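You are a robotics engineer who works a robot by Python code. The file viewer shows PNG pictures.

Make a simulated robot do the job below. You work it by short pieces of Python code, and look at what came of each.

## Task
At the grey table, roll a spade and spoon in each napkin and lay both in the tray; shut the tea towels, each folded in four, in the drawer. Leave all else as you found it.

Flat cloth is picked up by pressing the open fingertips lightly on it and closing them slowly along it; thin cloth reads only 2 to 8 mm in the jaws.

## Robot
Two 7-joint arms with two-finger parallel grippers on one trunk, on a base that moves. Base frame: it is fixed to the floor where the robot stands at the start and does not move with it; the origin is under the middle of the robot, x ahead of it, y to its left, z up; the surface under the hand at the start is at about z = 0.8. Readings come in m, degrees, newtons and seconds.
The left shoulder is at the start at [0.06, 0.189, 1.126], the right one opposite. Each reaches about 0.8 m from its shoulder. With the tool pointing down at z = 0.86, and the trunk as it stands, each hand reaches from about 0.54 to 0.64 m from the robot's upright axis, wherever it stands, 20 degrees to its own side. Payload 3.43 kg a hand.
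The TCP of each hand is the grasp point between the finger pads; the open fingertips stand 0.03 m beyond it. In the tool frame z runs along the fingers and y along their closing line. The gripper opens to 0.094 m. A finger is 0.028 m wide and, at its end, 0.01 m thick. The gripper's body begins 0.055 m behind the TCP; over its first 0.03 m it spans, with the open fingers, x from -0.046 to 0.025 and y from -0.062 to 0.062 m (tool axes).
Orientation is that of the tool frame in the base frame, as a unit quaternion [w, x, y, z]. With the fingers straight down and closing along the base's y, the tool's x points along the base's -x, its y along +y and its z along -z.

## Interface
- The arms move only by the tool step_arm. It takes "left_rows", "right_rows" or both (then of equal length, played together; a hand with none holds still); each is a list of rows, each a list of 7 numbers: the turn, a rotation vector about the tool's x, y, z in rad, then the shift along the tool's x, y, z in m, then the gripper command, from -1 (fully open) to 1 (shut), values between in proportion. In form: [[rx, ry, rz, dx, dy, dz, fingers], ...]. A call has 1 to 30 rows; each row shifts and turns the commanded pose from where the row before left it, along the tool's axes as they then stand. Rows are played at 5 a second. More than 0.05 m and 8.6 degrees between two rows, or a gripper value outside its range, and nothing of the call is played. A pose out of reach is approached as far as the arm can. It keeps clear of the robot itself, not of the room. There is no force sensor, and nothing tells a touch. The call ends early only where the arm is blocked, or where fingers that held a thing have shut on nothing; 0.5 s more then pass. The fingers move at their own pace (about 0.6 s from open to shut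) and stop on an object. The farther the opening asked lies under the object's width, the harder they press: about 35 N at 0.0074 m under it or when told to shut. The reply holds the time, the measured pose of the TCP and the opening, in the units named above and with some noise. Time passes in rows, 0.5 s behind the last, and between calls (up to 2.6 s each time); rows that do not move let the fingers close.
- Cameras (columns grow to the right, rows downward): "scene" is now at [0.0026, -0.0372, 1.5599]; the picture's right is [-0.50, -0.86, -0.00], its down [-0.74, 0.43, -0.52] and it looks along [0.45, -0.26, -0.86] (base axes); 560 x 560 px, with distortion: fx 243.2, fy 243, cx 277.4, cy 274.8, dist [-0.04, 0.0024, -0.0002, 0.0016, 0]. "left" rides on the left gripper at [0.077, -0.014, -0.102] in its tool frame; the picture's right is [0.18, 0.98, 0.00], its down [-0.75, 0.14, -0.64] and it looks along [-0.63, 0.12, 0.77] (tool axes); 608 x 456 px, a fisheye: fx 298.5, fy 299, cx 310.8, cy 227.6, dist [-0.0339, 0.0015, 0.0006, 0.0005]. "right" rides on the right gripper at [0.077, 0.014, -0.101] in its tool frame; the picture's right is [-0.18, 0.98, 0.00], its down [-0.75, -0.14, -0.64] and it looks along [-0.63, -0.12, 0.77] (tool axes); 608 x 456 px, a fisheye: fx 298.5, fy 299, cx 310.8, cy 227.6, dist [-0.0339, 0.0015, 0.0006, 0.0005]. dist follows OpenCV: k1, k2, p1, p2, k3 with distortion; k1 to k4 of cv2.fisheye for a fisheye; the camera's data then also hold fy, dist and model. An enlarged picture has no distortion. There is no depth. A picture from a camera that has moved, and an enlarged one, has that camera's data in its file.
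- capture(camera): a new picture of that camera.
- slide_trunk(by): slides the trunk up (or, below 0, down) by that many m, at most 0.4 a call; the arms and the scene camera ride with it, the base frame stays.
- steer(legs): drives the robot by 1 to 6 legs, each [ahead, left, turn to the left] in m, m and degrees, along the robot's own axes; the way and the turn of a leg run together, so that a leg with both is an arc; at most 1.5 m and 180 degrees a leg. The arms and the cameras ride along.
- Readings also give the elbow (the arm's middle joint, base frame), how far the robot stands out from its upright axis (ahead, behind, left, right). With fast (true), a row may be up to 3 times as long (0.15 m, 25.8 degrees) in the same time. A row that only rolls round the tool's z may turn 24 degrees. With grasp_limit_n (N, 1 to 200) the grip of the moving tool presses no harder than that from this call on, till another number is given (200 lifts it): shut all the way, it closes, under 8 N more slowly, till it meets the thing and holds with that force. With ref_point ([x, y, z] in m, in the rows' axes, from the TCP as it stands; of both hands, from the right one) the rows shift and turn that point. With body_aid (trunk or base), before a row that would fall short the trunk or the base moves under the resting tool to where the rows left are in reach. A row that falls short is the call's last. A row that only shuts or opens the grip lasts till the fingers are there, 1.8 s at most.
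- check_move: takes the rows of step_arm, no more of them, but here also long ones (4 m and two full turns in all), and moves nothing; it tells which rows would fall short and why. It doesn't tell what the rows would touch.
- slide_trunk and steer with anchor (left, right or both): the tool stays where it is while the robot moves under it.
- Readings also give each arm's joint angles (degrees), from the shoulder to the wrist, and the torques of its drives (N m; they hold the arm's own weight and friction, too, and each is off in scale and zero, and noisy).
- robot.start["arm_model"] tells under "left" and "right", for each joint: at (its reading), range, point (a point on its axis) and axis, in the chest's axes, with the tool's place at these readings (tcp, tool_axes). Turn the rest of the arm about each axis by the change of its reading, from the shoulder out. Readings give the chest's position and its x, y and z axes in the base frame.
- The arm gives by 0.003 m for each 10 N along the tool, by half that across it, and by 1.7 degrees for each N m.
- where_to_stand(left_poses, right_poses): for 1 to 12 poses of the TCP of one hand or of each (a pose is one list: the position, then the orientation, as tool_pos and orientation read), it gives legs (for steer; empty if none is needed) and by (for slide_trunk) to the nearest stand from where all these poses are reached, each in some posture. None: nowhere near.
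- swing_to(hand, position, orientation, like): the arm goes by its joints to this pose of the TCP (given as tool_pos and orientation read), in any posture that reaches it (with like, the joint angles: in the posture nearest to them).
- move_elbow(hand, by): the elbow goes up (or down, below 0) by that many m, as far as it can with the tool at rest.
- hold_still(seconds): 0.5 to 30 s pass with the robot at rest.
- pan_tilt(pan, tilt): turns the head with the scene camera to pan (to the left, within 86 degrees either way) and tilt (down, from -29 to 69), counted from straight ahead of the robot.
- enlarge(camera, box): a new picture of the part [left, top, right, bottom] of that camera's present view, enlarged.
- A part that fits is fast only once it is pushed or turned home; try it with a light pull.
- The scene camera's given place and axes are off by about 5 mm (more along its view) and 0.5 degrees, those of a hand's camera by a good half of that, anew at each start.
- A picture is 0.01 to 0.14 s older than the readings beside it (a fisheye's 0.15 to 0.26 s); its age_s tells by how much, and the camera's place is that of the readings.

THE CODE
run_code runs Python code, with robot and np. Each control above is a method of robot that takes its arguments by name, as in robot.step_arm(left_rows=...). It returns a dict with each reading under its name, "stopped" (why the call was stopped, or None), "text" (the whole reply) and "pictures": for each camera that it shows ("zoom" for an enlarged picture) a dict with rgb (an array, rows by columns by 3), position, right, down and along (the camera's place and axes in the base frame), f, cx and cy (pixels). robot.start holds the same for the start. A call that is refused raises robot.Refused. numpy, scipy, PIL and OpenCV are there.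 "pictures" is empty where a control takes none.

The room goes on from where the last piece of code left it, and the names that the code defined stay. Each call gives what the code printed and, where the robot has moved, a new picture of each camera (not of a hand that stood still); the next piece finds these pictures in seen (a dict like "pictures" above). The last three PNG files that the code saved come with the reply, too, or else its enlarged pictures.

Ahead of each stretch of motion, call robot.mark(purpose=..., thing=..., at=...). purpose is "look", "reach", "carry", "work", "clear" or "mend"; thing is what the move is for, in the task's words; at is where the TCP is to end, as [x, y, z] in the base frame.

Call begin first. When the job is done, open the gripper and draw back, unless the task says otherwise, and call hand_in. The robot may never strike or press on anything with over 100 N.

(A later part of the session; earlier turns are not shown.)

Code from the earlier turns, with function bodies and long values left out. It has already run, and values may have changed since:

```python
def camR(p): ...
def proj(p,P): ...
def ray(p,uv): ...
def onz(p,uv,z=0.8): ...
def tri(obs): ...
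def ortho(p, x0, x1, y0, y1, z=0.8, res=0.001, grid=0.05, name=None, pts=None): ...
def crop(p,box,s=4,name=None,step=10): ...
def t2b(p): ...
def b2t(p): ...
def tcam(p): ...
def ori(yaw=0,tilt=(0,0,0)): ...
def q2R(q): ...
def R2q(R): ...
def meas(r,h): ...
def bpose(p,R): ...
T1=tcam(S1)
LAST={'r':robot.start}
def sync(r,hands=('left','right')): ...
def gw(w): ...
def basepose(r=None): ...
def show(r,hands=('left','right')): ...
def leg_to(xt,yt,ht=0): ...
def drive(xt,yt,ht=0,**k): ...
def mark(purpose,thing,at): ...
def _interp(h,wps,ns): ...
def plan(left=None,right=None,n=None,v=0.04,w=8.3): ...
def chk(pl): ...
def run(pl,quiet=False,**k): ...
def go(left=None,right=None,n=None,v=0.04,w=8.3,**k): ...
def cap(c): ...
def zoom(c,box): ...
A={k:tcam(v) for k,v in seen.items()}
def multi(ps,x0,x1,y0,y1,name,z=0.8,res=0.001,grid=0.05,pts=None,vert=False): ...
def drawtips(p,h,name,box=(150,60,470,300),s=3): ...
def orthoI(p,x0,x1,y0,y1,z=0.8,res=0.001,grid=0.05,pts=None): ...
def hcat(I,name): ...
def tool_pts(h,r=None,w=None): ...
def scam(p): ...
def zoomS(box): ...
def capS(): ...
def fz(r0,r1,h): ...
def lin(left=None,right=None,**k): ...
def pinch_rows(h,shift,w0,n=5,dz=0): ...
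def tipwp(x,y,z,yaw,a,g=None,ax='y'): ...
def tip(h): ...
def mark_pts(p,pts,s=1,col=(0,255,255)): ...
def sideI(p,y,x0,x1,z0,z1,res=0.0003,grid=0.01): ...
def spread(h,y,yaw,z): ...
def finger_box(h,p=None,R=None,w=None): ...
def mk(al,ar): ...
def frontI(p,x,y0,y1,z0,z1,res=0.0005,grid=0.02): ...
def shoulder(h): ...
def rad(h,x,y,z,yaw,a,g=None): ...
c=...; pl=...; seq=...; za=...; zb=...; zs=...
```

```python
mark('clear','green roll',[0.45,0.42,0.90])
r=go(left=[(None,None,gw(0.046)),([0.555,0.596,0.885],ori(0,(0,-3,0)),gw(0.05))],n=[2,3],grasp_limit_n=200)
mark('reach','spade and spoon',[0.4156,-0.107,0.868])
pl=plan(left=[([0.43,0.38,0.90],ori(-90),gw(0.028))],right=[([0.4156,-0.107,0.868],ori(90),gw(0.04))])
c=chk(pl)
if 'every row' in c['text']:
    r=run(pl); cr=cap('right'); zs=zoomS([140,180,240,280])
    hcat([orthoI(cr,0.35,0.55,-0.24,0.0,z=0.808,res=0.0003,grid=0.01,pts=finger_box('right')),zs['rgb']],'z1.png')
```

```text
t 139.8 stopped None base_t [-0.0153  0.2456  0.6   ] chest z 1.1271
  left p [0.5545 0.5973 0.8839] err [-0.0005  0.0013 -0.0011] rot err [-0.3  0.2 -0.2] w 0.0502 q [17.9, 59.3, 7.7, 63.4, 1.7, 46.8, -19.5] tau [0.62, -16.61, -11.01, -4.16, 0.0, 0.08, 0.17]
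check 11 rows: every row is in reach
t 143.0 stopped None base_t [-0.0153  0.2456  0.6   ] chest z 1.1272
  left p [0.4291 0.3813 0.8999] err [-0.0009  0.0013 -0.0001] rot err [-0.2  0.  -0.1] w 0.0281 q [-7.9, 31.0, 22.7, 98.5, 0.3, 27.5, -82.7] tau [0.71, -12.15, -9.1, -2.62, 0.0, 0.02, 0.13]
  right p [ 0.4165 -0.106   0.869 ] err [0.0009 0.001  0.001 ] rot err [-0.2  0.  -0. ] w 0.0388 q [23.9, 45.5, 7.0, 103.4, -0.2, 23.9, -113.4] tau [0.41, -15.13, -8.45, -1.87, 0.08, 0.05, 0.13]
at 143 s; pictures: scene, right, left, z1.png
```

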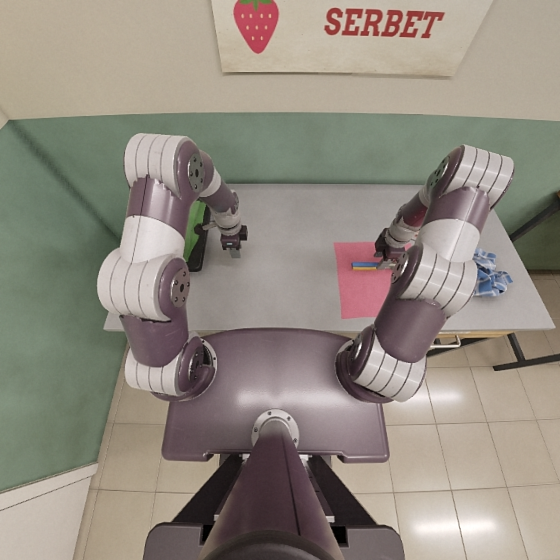

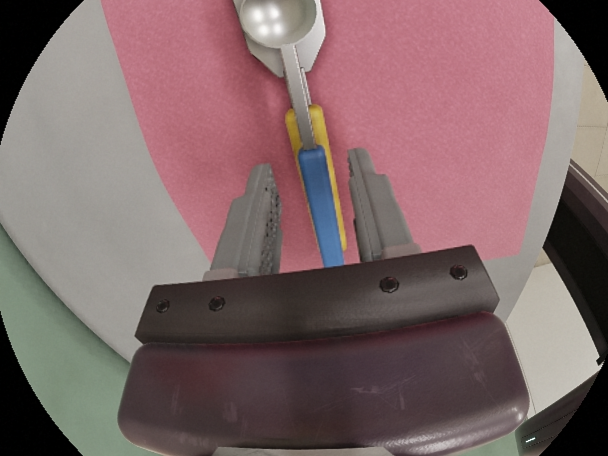

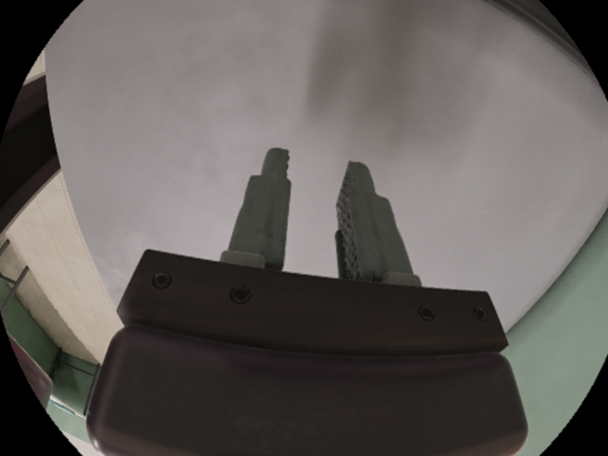

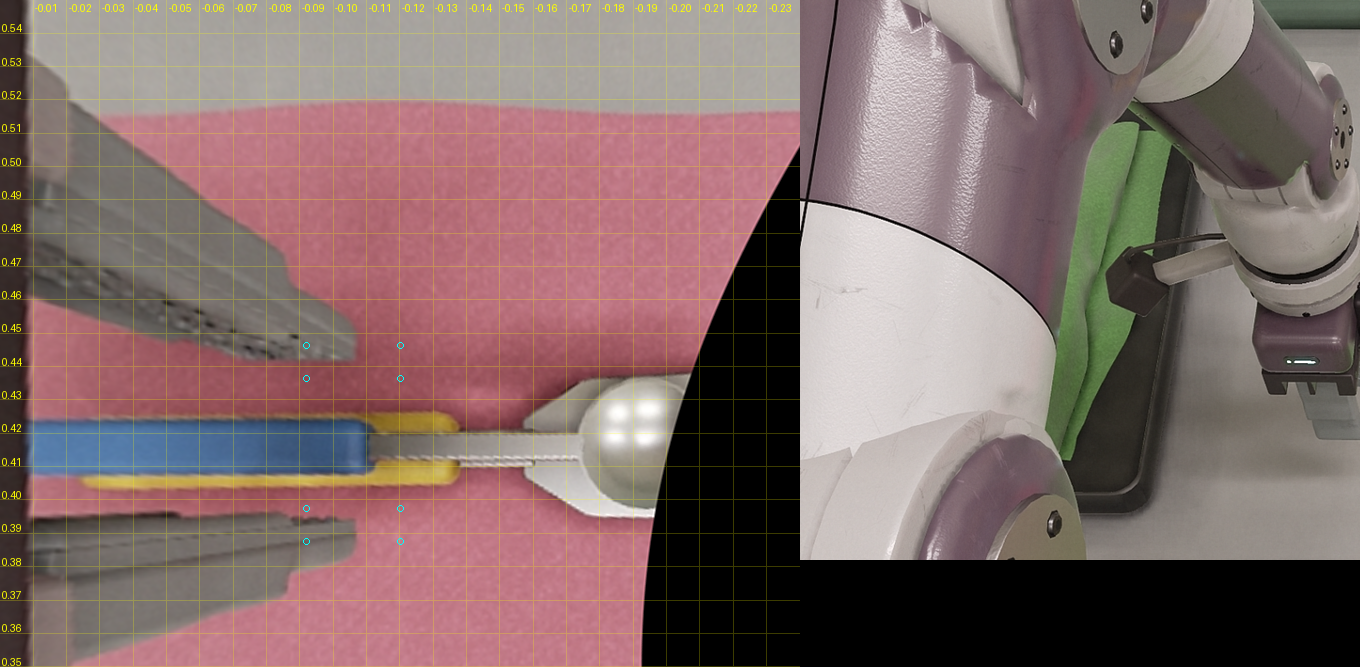

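```python
mark('reach','spade and spoon',[0.4143,-0.109,0.8345])
r=go(right=[([0.4143,-0.109,0.8345],ori(90.3),gw(0.038)),(None,None,gw(0.028)),(None,None,1)],n=[4,1,1])
if r['right_gripper_width']>0.018:
    mark('carry','spade and spoon',[0.393,-0.107,0.8345])
    r=go(right=[([0.410,-0.109,0.841],None,1),([0.396,-0.107,0.841],None,1),([0.393,-0.107,0.8345],ori(90),1),(None,None,1),(None,None,gw(0.036)),([0.394,-0.107,0.878],None,gw(0.036))],n=[2,2,2,1,2,3])
```

```text
t 145.2 stopped None base_t [-0.0153  0.2456  0.6   ] chest z 1.1272
  right p [ 0.4148 -0.108   0.8349] err [0.0005 0.001  0.0004] rot err [-0.  -0.2  0.1] w 0.0209 q [24.4, 49.9, 8.7, 101.0, 0.2, 20.1, -114.6] tau [0.12, -15.48, -8.06, -1.24, -0.01, 0.02, 0.17]
t 148.0 stopped None base_t [-0.0153  0.2456  0.6   ] chest z 1.1272
  right p [ 0.394  -0.1058  0.8788] err [0.     0.0012 0.0008] rot err [-0.  -0.2 -0.1] w 0.0361 q [25.3, 41.1, 9.0, 107.9, 0.3, 21.8, -115.2] tau [0.4, -13.64, -8.28, -2.01, 0.1, 0.13, 0.06]
at 148 s; pictures: scene, right
```

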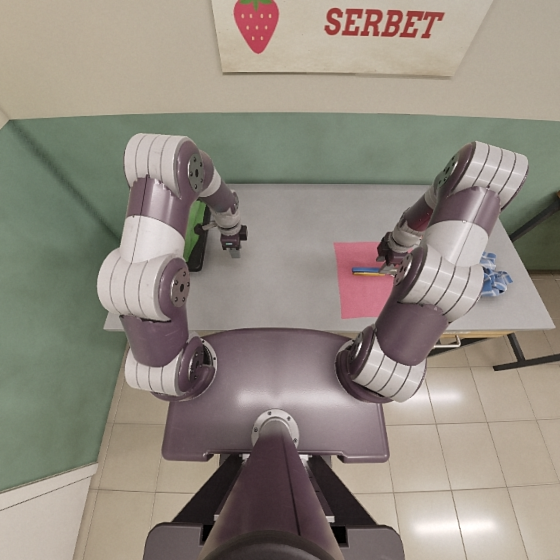

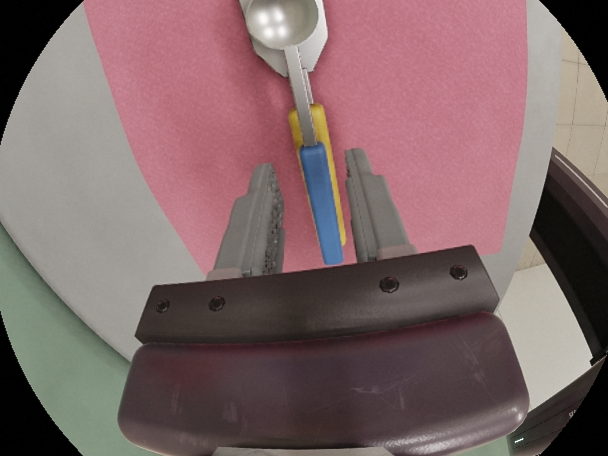

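```python
mark('reach','pink napkin',[0.50,-0.224,0.865])
r=go(right=[([0.50,-0.224,0.868],ori(90),gw(0.028))])
r=drive(-0.03,-0.113,0,anchor='right')
pl=plan(left=[([0.50,-0.003,0.853],ori(-90),gw(0.028))],right=[([0.502,-0.224,0.853],ori(90),gw(0.028))],n=[4])
r=run(pl)
cl=cap('left');cr=cap('right');zs=zoomS([220,205,340,325])
hcat([orthoI(cl,0.36,0.55,-0.08,0.06,z=0.802,res=0.0003,grid=0.01,pts=finger_box('left')),orthoI(cr,0.36,0.55,-0.29,-0.15,z=0.796,res=0.0003,grid=0.01,pts=finger_box('right')),zs['rgb']],'z2.png')
```

```text
t 149.7 stopped None base_t [-0.0153  0.2456  0.6   ] chest z 1.1272
  right p [ 0.5    -0.2233  0.8688] err [-0.      0.0007  0.0008] rot err [ 0.2 -0.4 -0.1] w 0.027 q [32.1, 67.0, -3.0, 67.3, 0.6, 48.3, -122.1] tau [0.07, -19.28, -10.28, -3.14, 0.03, 0.0, 0.13]
t 157.2 stopped None base_t [-0.0331 -0.1086 -0.4   ] chest z 1.1273
  left p [0.4156 0.0236 0.8997] err [0. 0. 0.] rot err [0. 0. 0.] w 0.0281 q [-8.0, 31.1, 22.7, 98.5, 0.3, 27.5, -82.6] tau [0.58, -12.04, -9.21, -2.51, -0.06, 0.06, 0.17]
  right p [ 0.5004 -0.2178  0.8694] err [0. 0. 0.] rot err [0. 0. 0.] w 0.027 q [-10.1, 54.6, 5.4, 82.6, -0.4, 37.1, -79.7] tau [0.18, -17.53, -9.68, -2.32, 0.06, 0.06, 0.15]
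t 159.1 stopped None base_t [-0.0332 -0.1084 -0.4   ] chest z 1.1273
  left p [ 0.5001 -0.0037  0.8527] err [ 0.0001 -0.0007 -0.0003] rot err [-0.1  0.1 -0.2] w 0.0281 q [-9.8, 51.7, 16.1, 75.1, 0.2, 37.0, -80.2] tau [0.99, -15.66, -10.17, -3.17, -0.03, 0.0, 0.1]
  right p [ 0.5024 -0.2249  0.8526] err [ 0.0004 -0.0009 -0.0004] rot err [-0.1  0.2  0.2] w 0.027 q [-9.1, 57.0, 5.7, 80.8, -0.2, 36.6, -81.3] tau [0.21, -17.16, -9.73, -2.68, 0.08, 0.09, 0.15]
at 159 s; pictures: scene, right, left, z2.png
```

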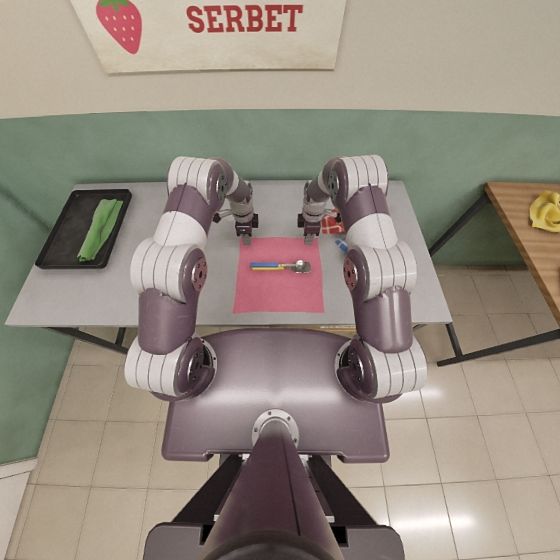

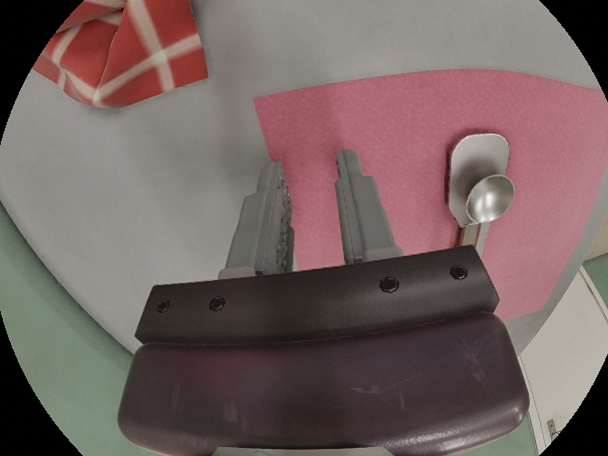

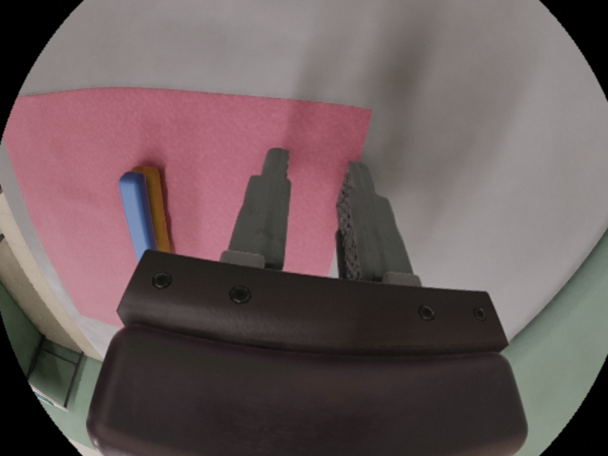

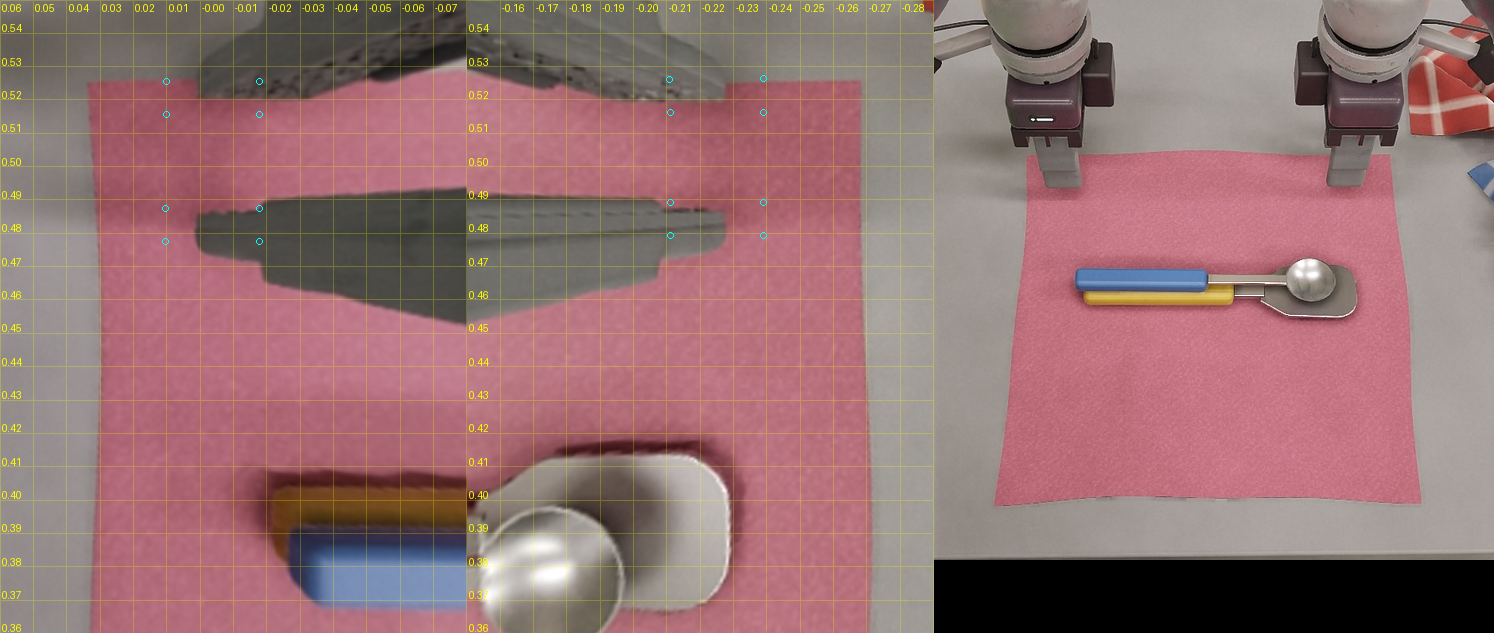

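```python
zg=zoomS([50,175,150,275])
r0=LAST['r']
mark('reach','pink napkin',[0.506,0.0,0.8275])
r=go(left=[([0.506,0.0,0.8275],ori(-90),gw(0.028))],right=[([0.507,-0.241,0.828],ori(90,(0,0.1,0)),gw(0.028))],n=[4])
print(fz(r0,r,'left'),fz(r0,r,'right'))
mark('work','pink napkin',[0.499,0.0,0.8275])
r=run(lin(left=pinch_rows('left',[-0.007,0,0],0.028,n=5),right=pinch_rows('right',[-0.007,0,0],0.028,n=5)))
zl=zoom('left',[240,60,400,220]); zr=zoom('right',[230,60,390,220]); hcat([zl['rgb'],zr['rgb'],zg['rgb']],'z1.png')
```

```text
t 160.2 stopped None base_t [-0.0332 -0.1084 -0.4   ] chest z 1.1276
  left p [ 0.5056 -0.0009  0.8289] err [-0.0004 -0.0009  0.0014] rot err [-0.2  0.  -0.2] w 0.0281 q [-9.3, 55.9, 16.0, 71.9, 0.3, 36.1, -80.7] tau [1.03, -13.54, -9.03, -2.66, -0.14, 0.2, 0.1]
  right p [ 0.5071 -0.2409  0.8298] err [0.0001 0.0001 0.0018] rot err [-0.1 -0.   0.2] w 0.027 q [-7.1, 60.4, 6.2, 78.3, -0.1, 35.1, -83.5] tau [1.82, -14.94, -8.35, -2.03, -0.12, 0.28, 0.06]
[4.4 3.2 2.7] [4.6 4.  3.5]
t 161.6 stopped None base_t [-0.0331 -0.1084 -0.4   ] chest z 1.1274
  left p [ 0.4997 -0.0006  0.829 ] err [ 0.0007 -0.0006  0.0015] rot err [-0.3 -0.2  0.3] w 0.0023 q [-9.3, 54.6, 16.9, 73.6, 0.4, 34.6, -80.3] tau [0.22, -12.47, -8.52, -2.42, -0.14, 0.21, 0.17]
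  right p [ 0.501  -0.2412  0.8297] err [ 0.001  -0.0002  0.0017] rot err [ 0.1 -0.3  0.2] w 0.0019 q [-7.1, 59.1, 7.0, 80.2, 0.2, 33.4, -83.7] tau [0.82, -13.9, -7.41, -1.18, -0.06, 0.42, 0.16]
at 162 s; pictures: scene, right, left, z1.png
```

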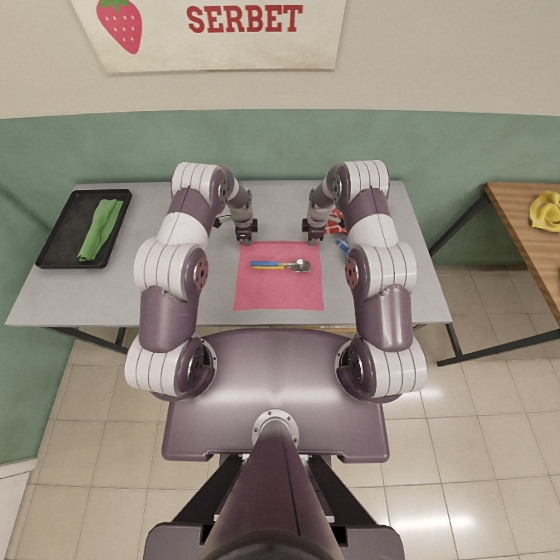

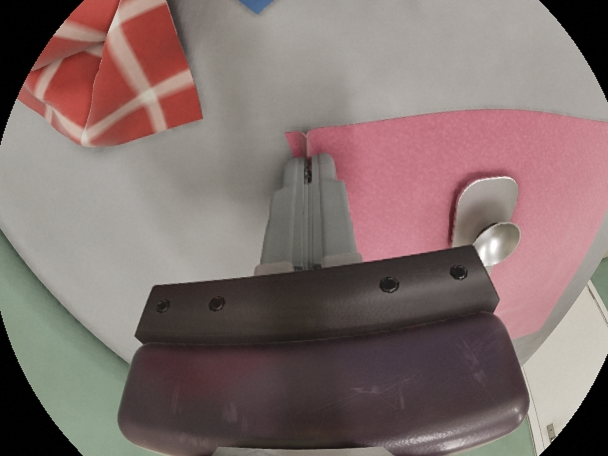

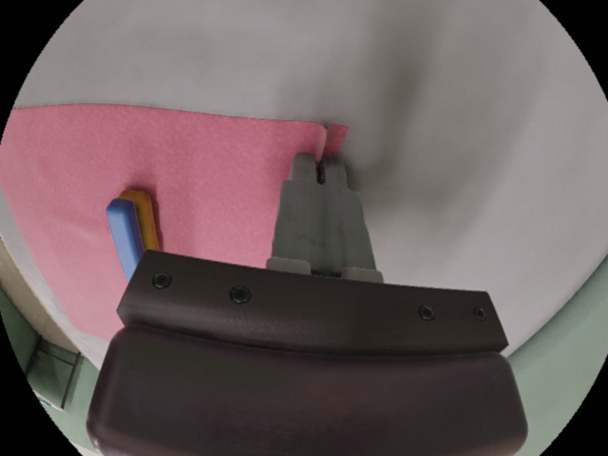

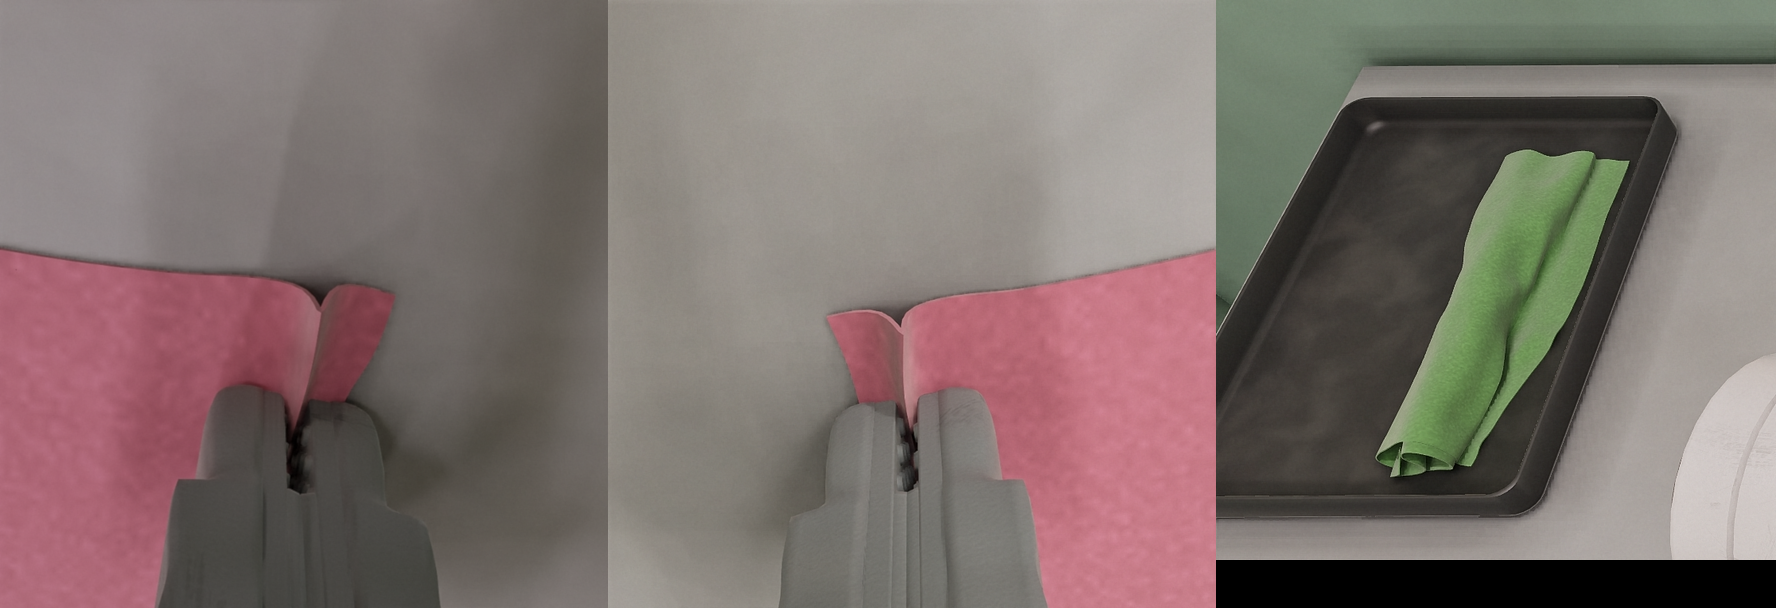

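```python
zs=zoomS([220,205,340,325]); print(onz(zs,[(150,303),(298,303)],0.803))
arcL=[(0.489,0.0,0.826,0),(0.450,0.0,0.863,-5),(0.405,0.0,0.866,-12),(0.371,0.0,0.840,-19),(0.359,0.0,0.812,-24)]
arcR=[(0.491,-0.241,0.826,0),(0.453,-0.2415,0.862,-5),(0.410,-0.242,0.864,-12),(0.379,-0.242,0.841,-19),(0.368,-0.242,0.815,-24)]
pl=plan(left=[rad('left',x,y,z,-90,a,1) for x,y,z,a in arcL],right=[rad('right',x,y,z,90,a,1) for x,y,z,a in arcR],n=[2,3,3,3,3])
c=chk(pl)
if 'every row' in c['text']:
    mark('work','pink napkin',[0.347,0.0,0.84])
    r=run(pl); zs=zoomS([220,205,340,325])
    zl=zoom('left',[200,50,420,270]); zr=zoom('right',[200,50,420,270]); hcat([zl['rgb'],zr['rgb'],zs['rgb']],'z1.png')
```

```text
[[ 0.3835 -0.0236  0.803 ]
 [ 0.3829 -0.1369  0.803 ]]
check 14 rows: every row is in reach
t 164.9 stopped None base_t [-0.0332 -0.1084 -0.4   ] chest z 1.1274
  left p [0.3471 0.0018 0.8406] err [-0.0001 -0.0011  0.0012] rot err [0.1 0.  0.1] w 0.0023 q [-13.7, 23.1, 45.1, 114.9, 0.5, -27.1, -76.2] tau [0.33, -9.31, -7.32, -0.12, 0.13, -0.38, 0.14]
  right p [ 0.3551 -0.2441  0.8428] err [-0.0009 -0.0002  0.0004] rot err [0.2 0.1 0.2] w 0.0019 q [-9.4, 31.0, 32.6, 122.0, -0.5, -29.6, -80.6] tau [0.69, -11.26, -7.09, 0.14, 0.14, -0.33, 0.11]
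at 165 s; pictures: scene, right, left, z1.png
```

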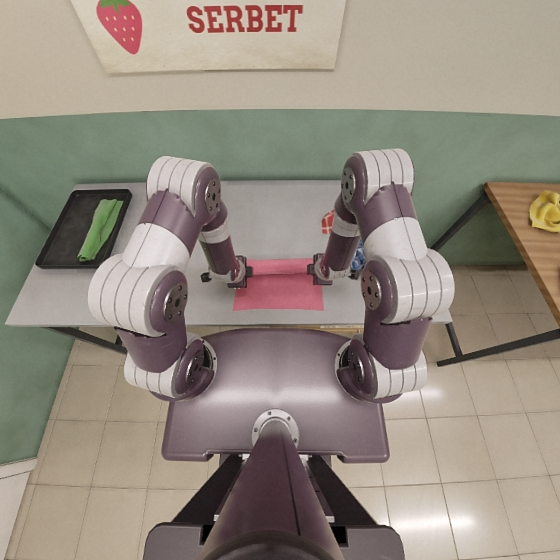

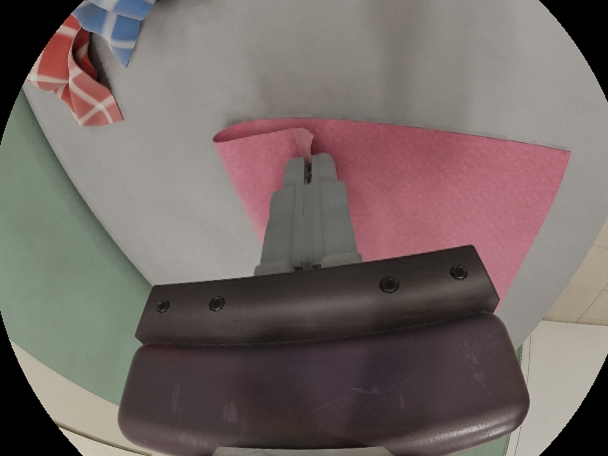

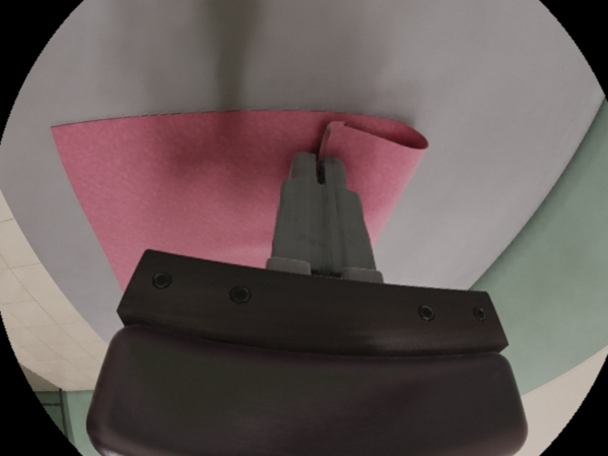

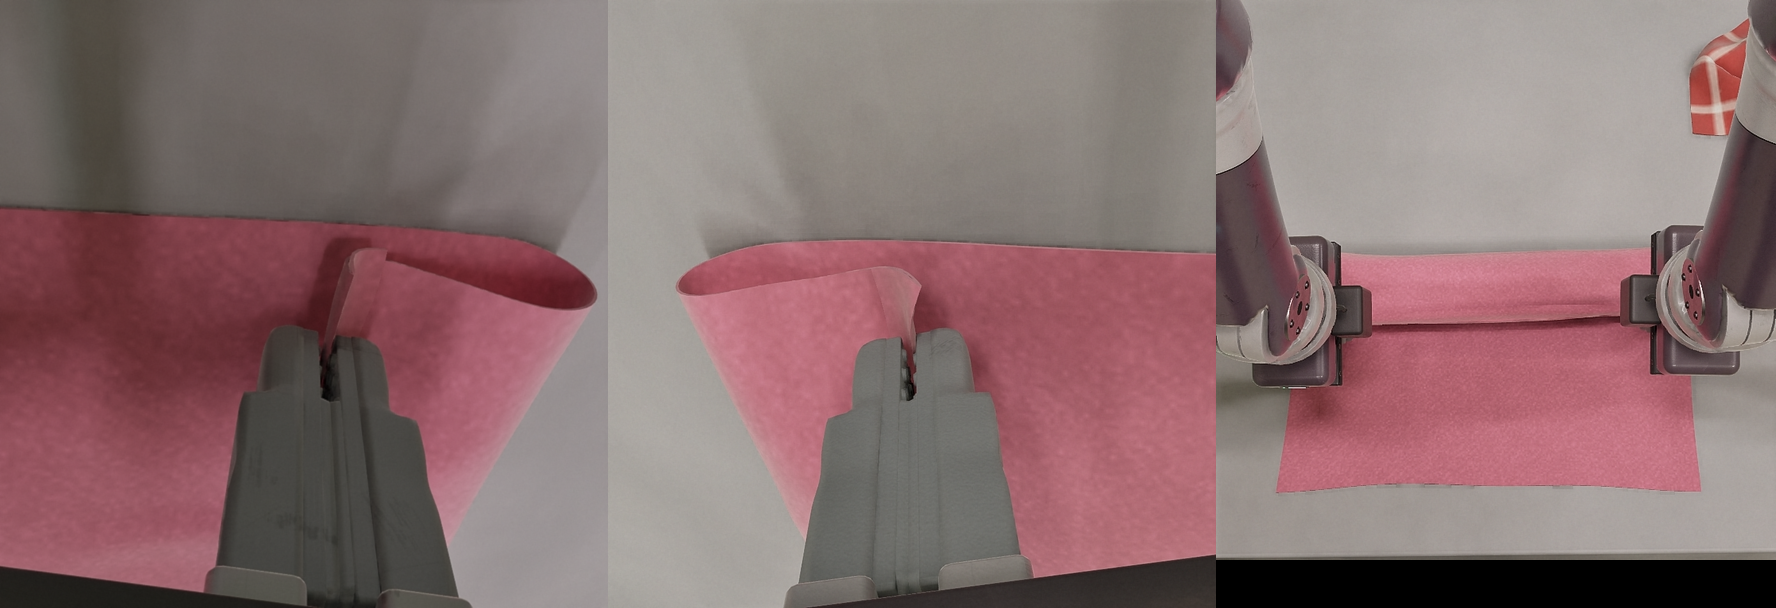

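```python
print(onz(zs,[(64,492),(160,487),(270,486),(400,489),(484,491)],0.801))
mark('reach','pink napkin',[0.255,0.0,0.853])
sL=[(0.358,0.0,0.811,-24,gw(0.014)),(0.340,0.0,0.832,-17,gw(0.02)),(0.256,-0.002,0.824,0,gw(0.028))]
sR=[(0.367,-0.241,0.813,-24,gw(0.014)),(0.348,-0.241,0.834,-17,gw(0.02)),(0.256,-0.239,0.824,0,gw(0.028))]
pl=plan(left=[rad('left',x,y,z,-90,a,g) for x,y,z,a,g in sL],right=[rad('right',x,y,z,90,a,g) for x,y,z,a,g in sR],n=[2,2,4])
c=chk(pl)
if 'every row' in c['text']:
    r=run(pl)
    cl=cap('left');cr=cap('right');zs=zoomS([220,205,340,325])
    hcat([orthoI(cl,0.21,0.44,-0.08,0.06,z=0.802,res=0.0003,grid=0.01,pts=finger_box('left')),orthoI(cr,0.21,0.44,-0.29,-0.15,z=0.796,res=0.0003,grid=0.01,pts=finger_box('right')),zs['rgb']],'z2.png')
```

```text
[[ 0.2324  0.0307  0.801 ]
 [ 0.2357 -0.0369  0.801 ]
 [ 0.236  -0.1146  0.801 ]
 [ 0.2332 -0.2063  0.801 ]
 [ 0.2314 -0.2655  0.801 ]]
check 8 rows: every row is in reach
t 167.2 stopped None base_t [-0.0332 -0.1084 -0.4   ] chest z 1.1273
  left p [ 0.2554 -0.0026  0.8545] err [-0.0006 -0.0006  0.0005] rot err [ 0. -0. -0.] w 0.0285 q [-20.0, 19.6, 38.9, 121.9, 6.0, -0.5, -75.7] tau [0.91, -8.07, -7.04, -0.4, -0.02, 0.13, 0.09]
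  right p [ 0.2553 -0.24    0.8548] err [-0.0007 -0.001   0.0008] rot err [ 0.1  0.1 -0. ] w 0.0277 q [-14.4, 26.2, 28.9, 129.1, -0.9, -4.2, -75.1] tau [0.93, -9.47, -6.28, 0.3, 0.03, 0.1, 0.13]
at 167 s; pictures: scene, right, left, z2.png
```

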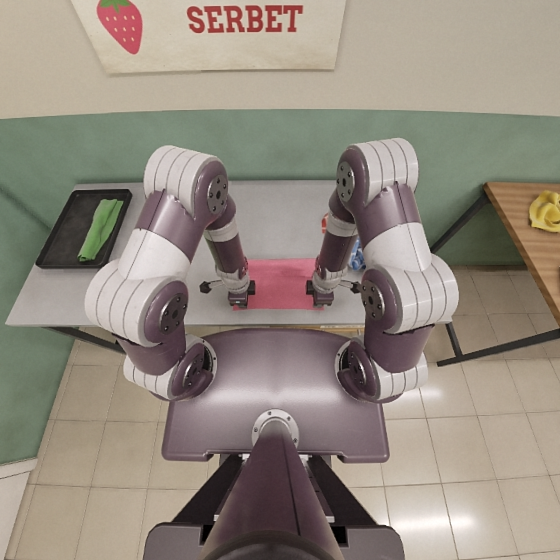

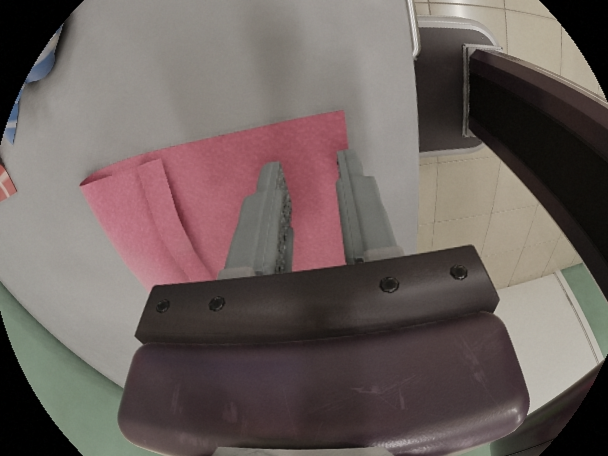

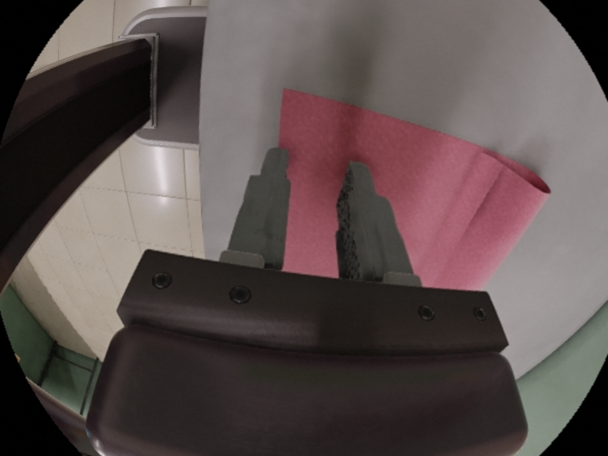

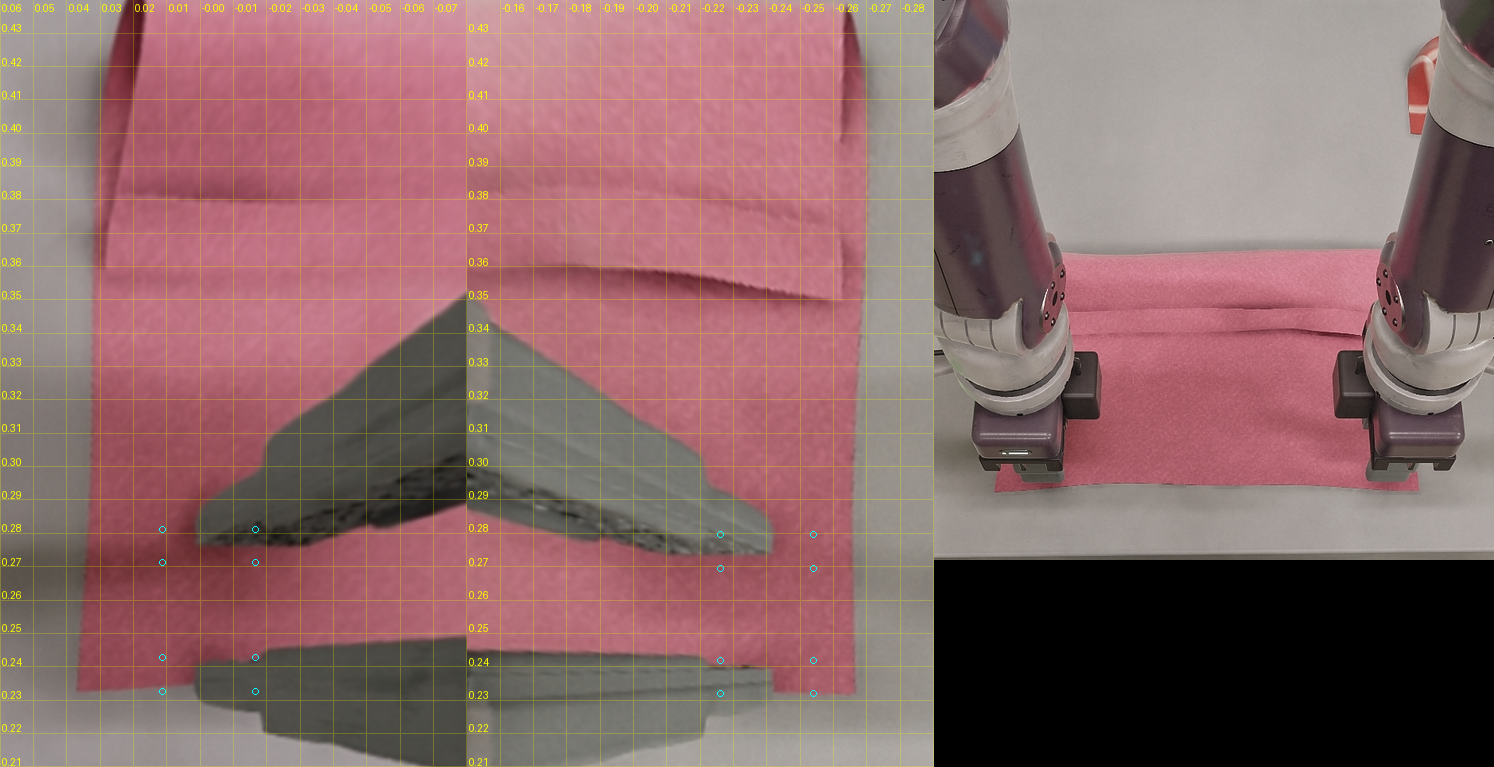

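```python
r0=LAST['r']
mark('reach','pink napkin',[0.252,0.0,0.828])
r=go(left=[([0.2522,0.001,0.8282],ori(-90),gw(0.028))],right=[([0.251,-0.239,0.8286],ori(90,(0,0.1,0)),gw(0.028))],n=[4])
print(fz(r0,r,'left'),fz(r0,r,'right'))
mark('work','pink napkin',[0.259,0.0,0.828])
r=run(lin(left=pinch_rows('left',[0.007,0,0],0.028,n=5),right=pinch_rows('right',[0.007,0,0],0.028,n=5)))
zl=zoom('left',[240,60,400,220]); zr=zoom('right',[230,60,390,220]); hcat([zl['rgb'],zr['rgb']],'z1.png')
```

```text
t 168.3 stopped None base_t [-0.0332 -0.1084 -0.4   ] chest z 1.1278
  left p [ 0.252  -0.0001  0.8304] err [-0.0002 -0.0011  0.0022] rot err [ 0.2 -0.  -0. ] w 0.0285 q [-19.7, 25.6, 39.0, 120.9, 0.7, -5.5, -70.6] tau [0.96, -7.77, -5.96, 0.95, -0.06, 0.15, 0.15]
  right p [ 0.2512 -0.2392  0.8309] err [ 0.0002 -0.0002  0.0023] rot err [ 0.1 -0.   0.1] w 0.0274 q [-14.8, 30.5, 31.5, 126.6, -0.4, -8.5, -75.3] tau [0.46, -7.89, -4.24, 1.13, 0.06, 0.24, 0.13]
[  1.3   6.4 136.7] [  6.8  13.4 149.7]
t 170.0 stopped None base_t [-0.0332 -0.1084 -0.4   ] chest z 1.1274
  left p [0.2586 0.     0.8302] err [-0.0006 -0.001   0.002 ] rot err [ 0.1  0.2 -0. ] w 0.0019 q [-19.1, 26.1, 38.2, 119.7, 0.3, -3.8, -70.9] tau [0.6, -8.2, -6.35, 0.27, 0.09, -0.03, 0.1]
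  right p [ 0.2571 -0.2394  0.8309] err [-0.0009 -0.0004  0.0023] rot err [0.  0.4 0.1] w 0.0019 q [-14.4, 30.9, 30.7, 125.5, -0.6, -6.7, -75.5] tau [0.63, -8.45, -4.77, -0.07, 0.13, -0.35, 0.1]
at 170 s; pictures: scene, right, left, z1.png
```

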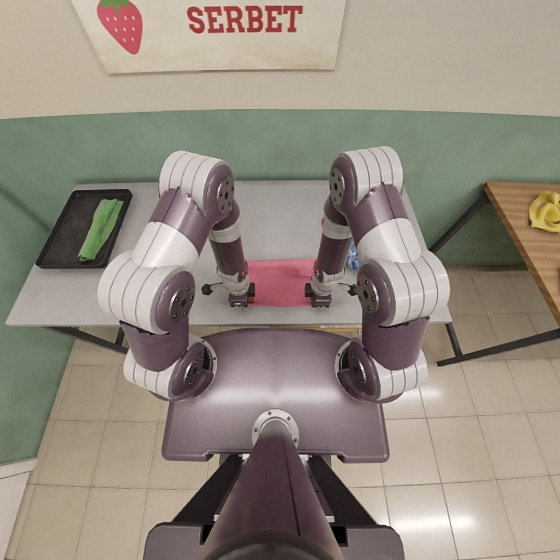

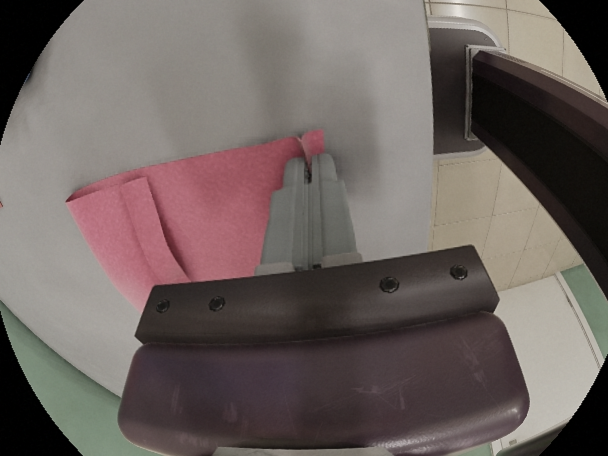

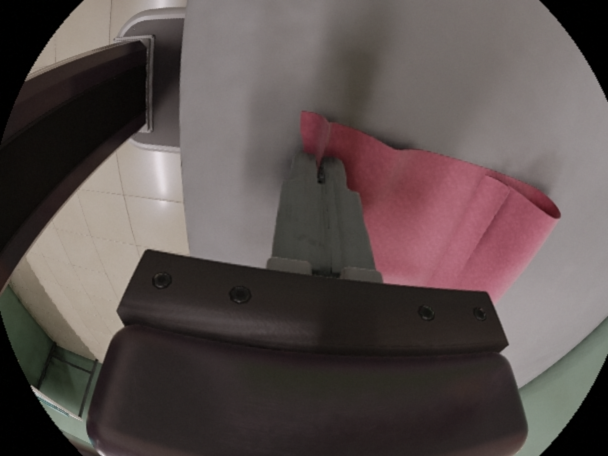

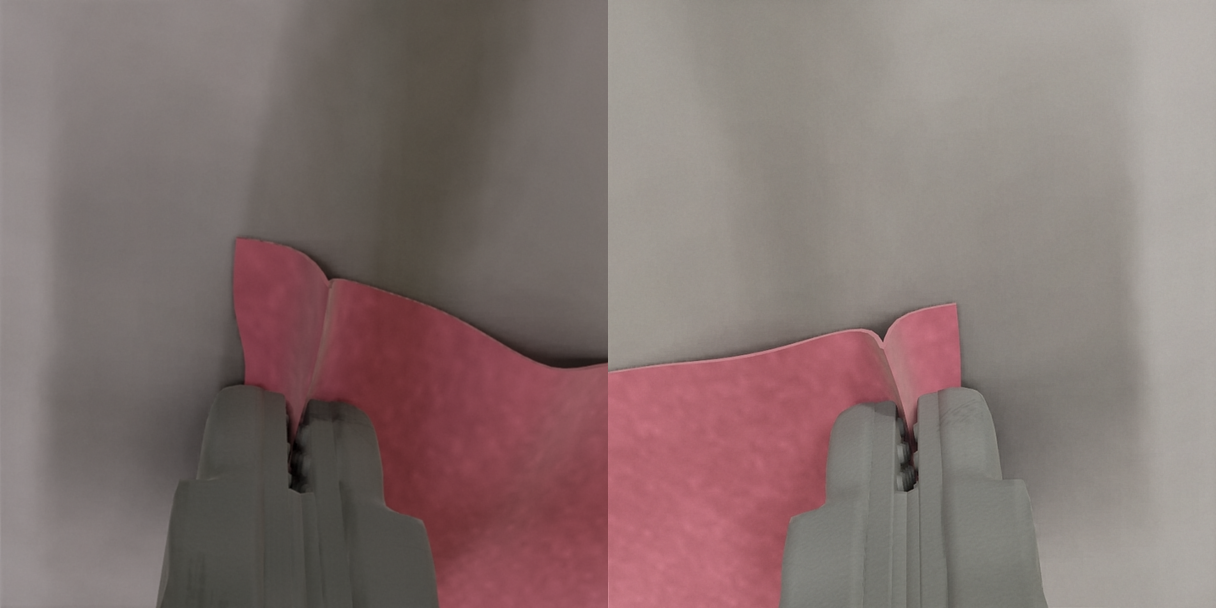

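```python
arcL=[(0.272,0.001,0.836,0),(0.318,0.001,0.888,0),(0.378,0.001,0.900,5),(0.435,0.001,0.866,11),(0.458,0.001,0.812,14)]
arcR=[(0.272,-0.239,0.835,0),(0.316,-0.2395,0.884,0),(0.373,-0.240,0.895,5),(0.425,-0.240,0.864,11),(0.446,-0.240,0.813,14)]
pl=plan(left=[rad('left',x,y,z,-90,a,1) for x,y,z,a in arcL],right=[rad('right',x,y,z,90,a,1) for x,y,z,a in arcR],n=[2,3,3,3,4])
c=chk(pl)
if 'every row' in c['text']:
    mark('work','pink napkin',[0.465,0.0,0.841])
    r=run(pl); zs=zoomS([220,205,340,325])
    zl=zoom('left',[160,50,400,290]); zr=zoom('right',[220,50,460,290]); hcat([zl['rgb'],zr['rgb'],zs['rgb']],'z1.png')
```

```text
check 15 rows: every row is in reach
t 174.6 stopped None base_t [-0.0332 -0.1084 -0.4   ] chest z 1.1308
  left p [ 0.4647 -0.002   0.841 ] err [-0.0004 -0.0017 -0.0001] rot err [-0.1 -0.2 -0.2] w 0.0019 q [-10.4, 60.5, 7.5, 74.9, 0.1, 50.8, -79.5] tau [1.2, -15.34, -10.45, -3.43, -0.18, 0.47, 0.13]
  right p [ 0.4537 -0.2391  0.8428] err [ 0.0005 -0.      0.0007] rot err [ 0.2  0.  -0.1] w 0.0019 q [-8.0, 56.5, 12.1, 76.1, 0.4, 49.2, -82.6] tau [0.69, -17.44, -9.06, -1.97, -0.11, 0.34, 0.14]
at 175 s; pictures: scene, right, left, z1.png
```

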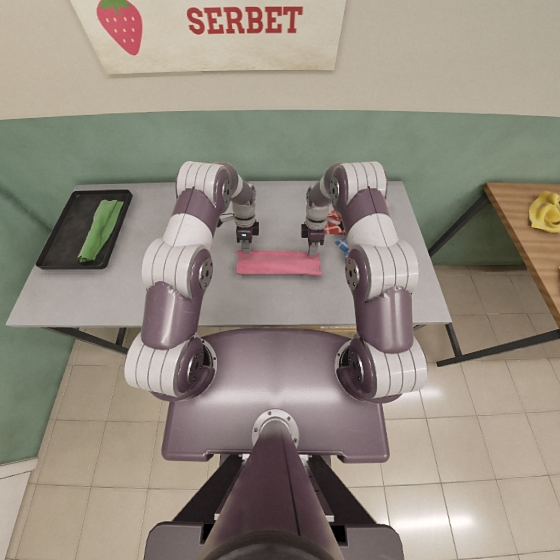

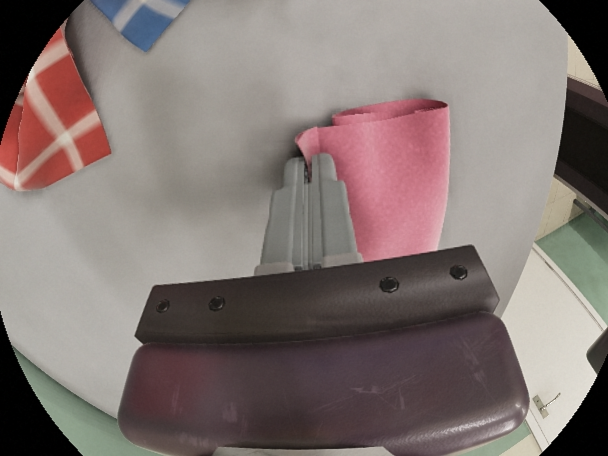

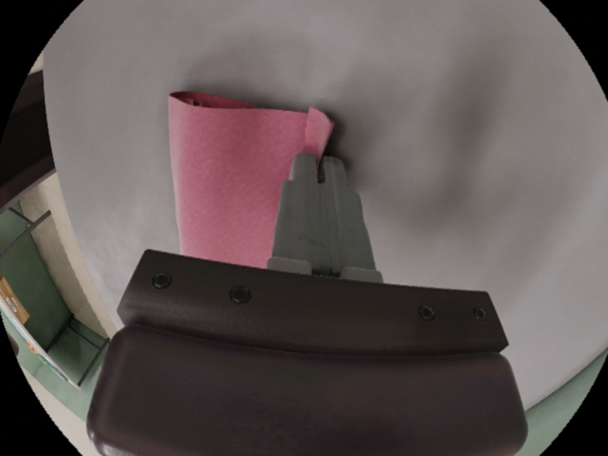

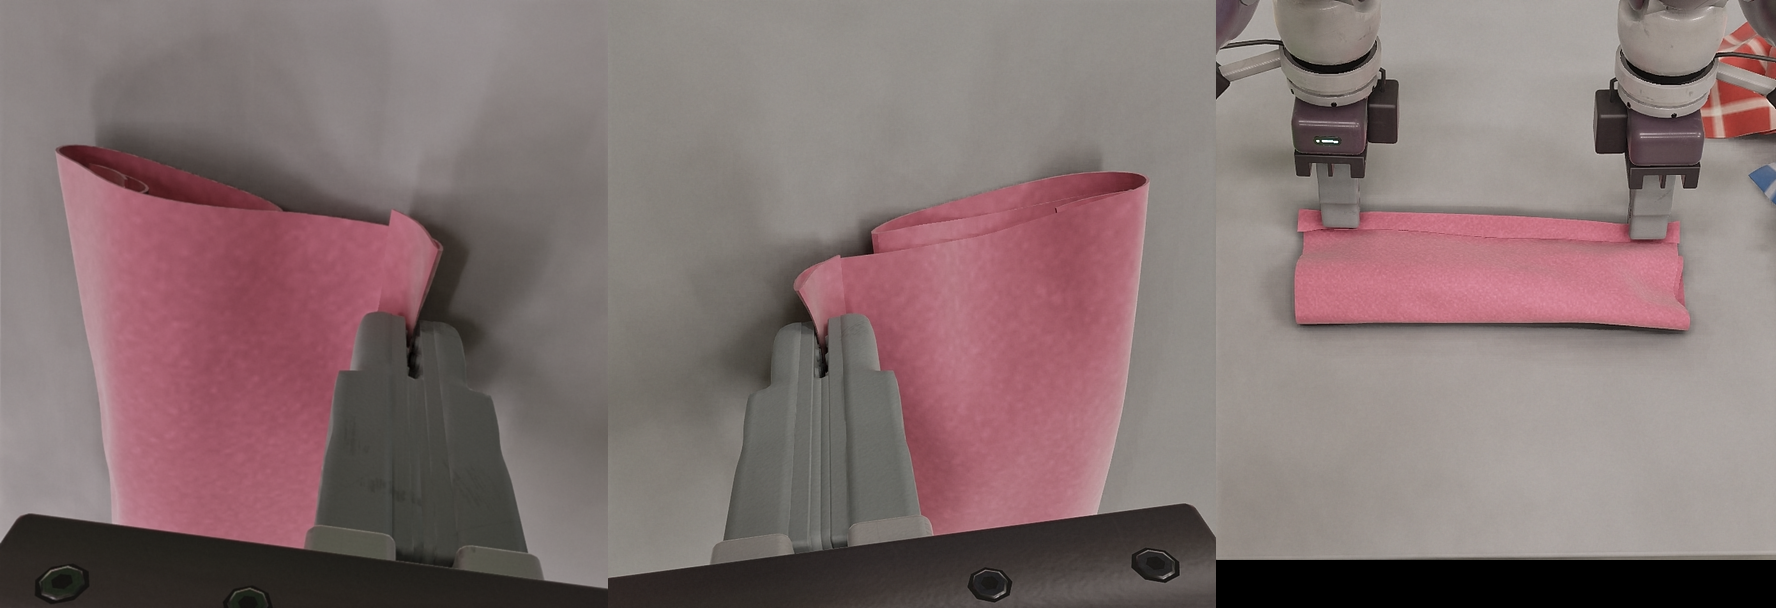

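```python
print('left wall',onz(A['scene'],[(103,500),(122,400)],0.0), 'room corner',onz(T1,[(78,400)],0.0))
mark('clear','pink napkin',[0.47,0.0,0.88])
sL=[(0.465,0.0,0.809,13,1),(0.465,0.0,0.809,13,gw(0.013)),(0.488,0.0,0.811,6,gw(0.013)),(0.47,-0.02,0.85,0,gw(0.04)),(0.400,-0.108,0.848,0,gw(0.085))]
sR=[(0.453,-0.239,0.810,13,1),(0.453,-0.239,0.810,13,gw(0.013)),(0.476,-0.239,0.812,6,gw(0.013)),(0.46,-0.25,0.86,0,gw(0.03)),(0.36,-0.30,0.90,0,gw(0.03))]
pl=plan(left=[rad('left',x,y,z,-90,a,g) for x,y,z,a,g in sL],right=[rad('right',x,y,z,90,a,g) for x,y,z,a,g in sR],n=[1,2,2,2,4])
c=chk(pl)
if 'every row' in c['text']:
    r=run(pl); zs=zoomS([220,205,340,325]); cl=cap('left')
    hcat([orthoI(zs,0.32,0.52,-0.30,0.06,z=0.81,res=0.0004,grid=0.02),orthoI(cl,0.32,0.52,-0.2,0.04,z=0.815,res=0.0004,grid=0.02,pts=finger_box('left'))],'z2.png')
```

```text
left wall [[-0.3396  1.2034  0.    ]
 [ 0.125   1.2263  0.    ]] room corner [[-0.3444  1.1949  0.    ]]
check 11 rows: every row is in reach
t 177.9 stopped None base_t [-0.0332 -0.1084 -0.4   ] chest z 1.1308
  left p [ 0.3997 -0.1094  0.8785] err [-0.0003 -0.0014  0.0005] rot err [0.1 0.1 0.1] w 0.0851 q [-27.0, 41.4, 15.5, 95.2, -0.4, 27.8, -62.2] tau [0.5, -13.58, -9.2, -2.35, 0.06, 0.11, 0.11]
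  right p [ 0.3607 -0.3005  0.9304] err [ 0.0007 -0.0005  0.0004] rot err [ 0.2  0.1 -0. ] w 0.0296 q [0.3, 20.7, 23.0, 112.6, 0.5, 23.7, -91.2] tau [0.07, -11.46, -8.25, -1.74, 0.01, 0.16, 0.18]
at 178 s; pictures: scene, right, left, z2.png
```

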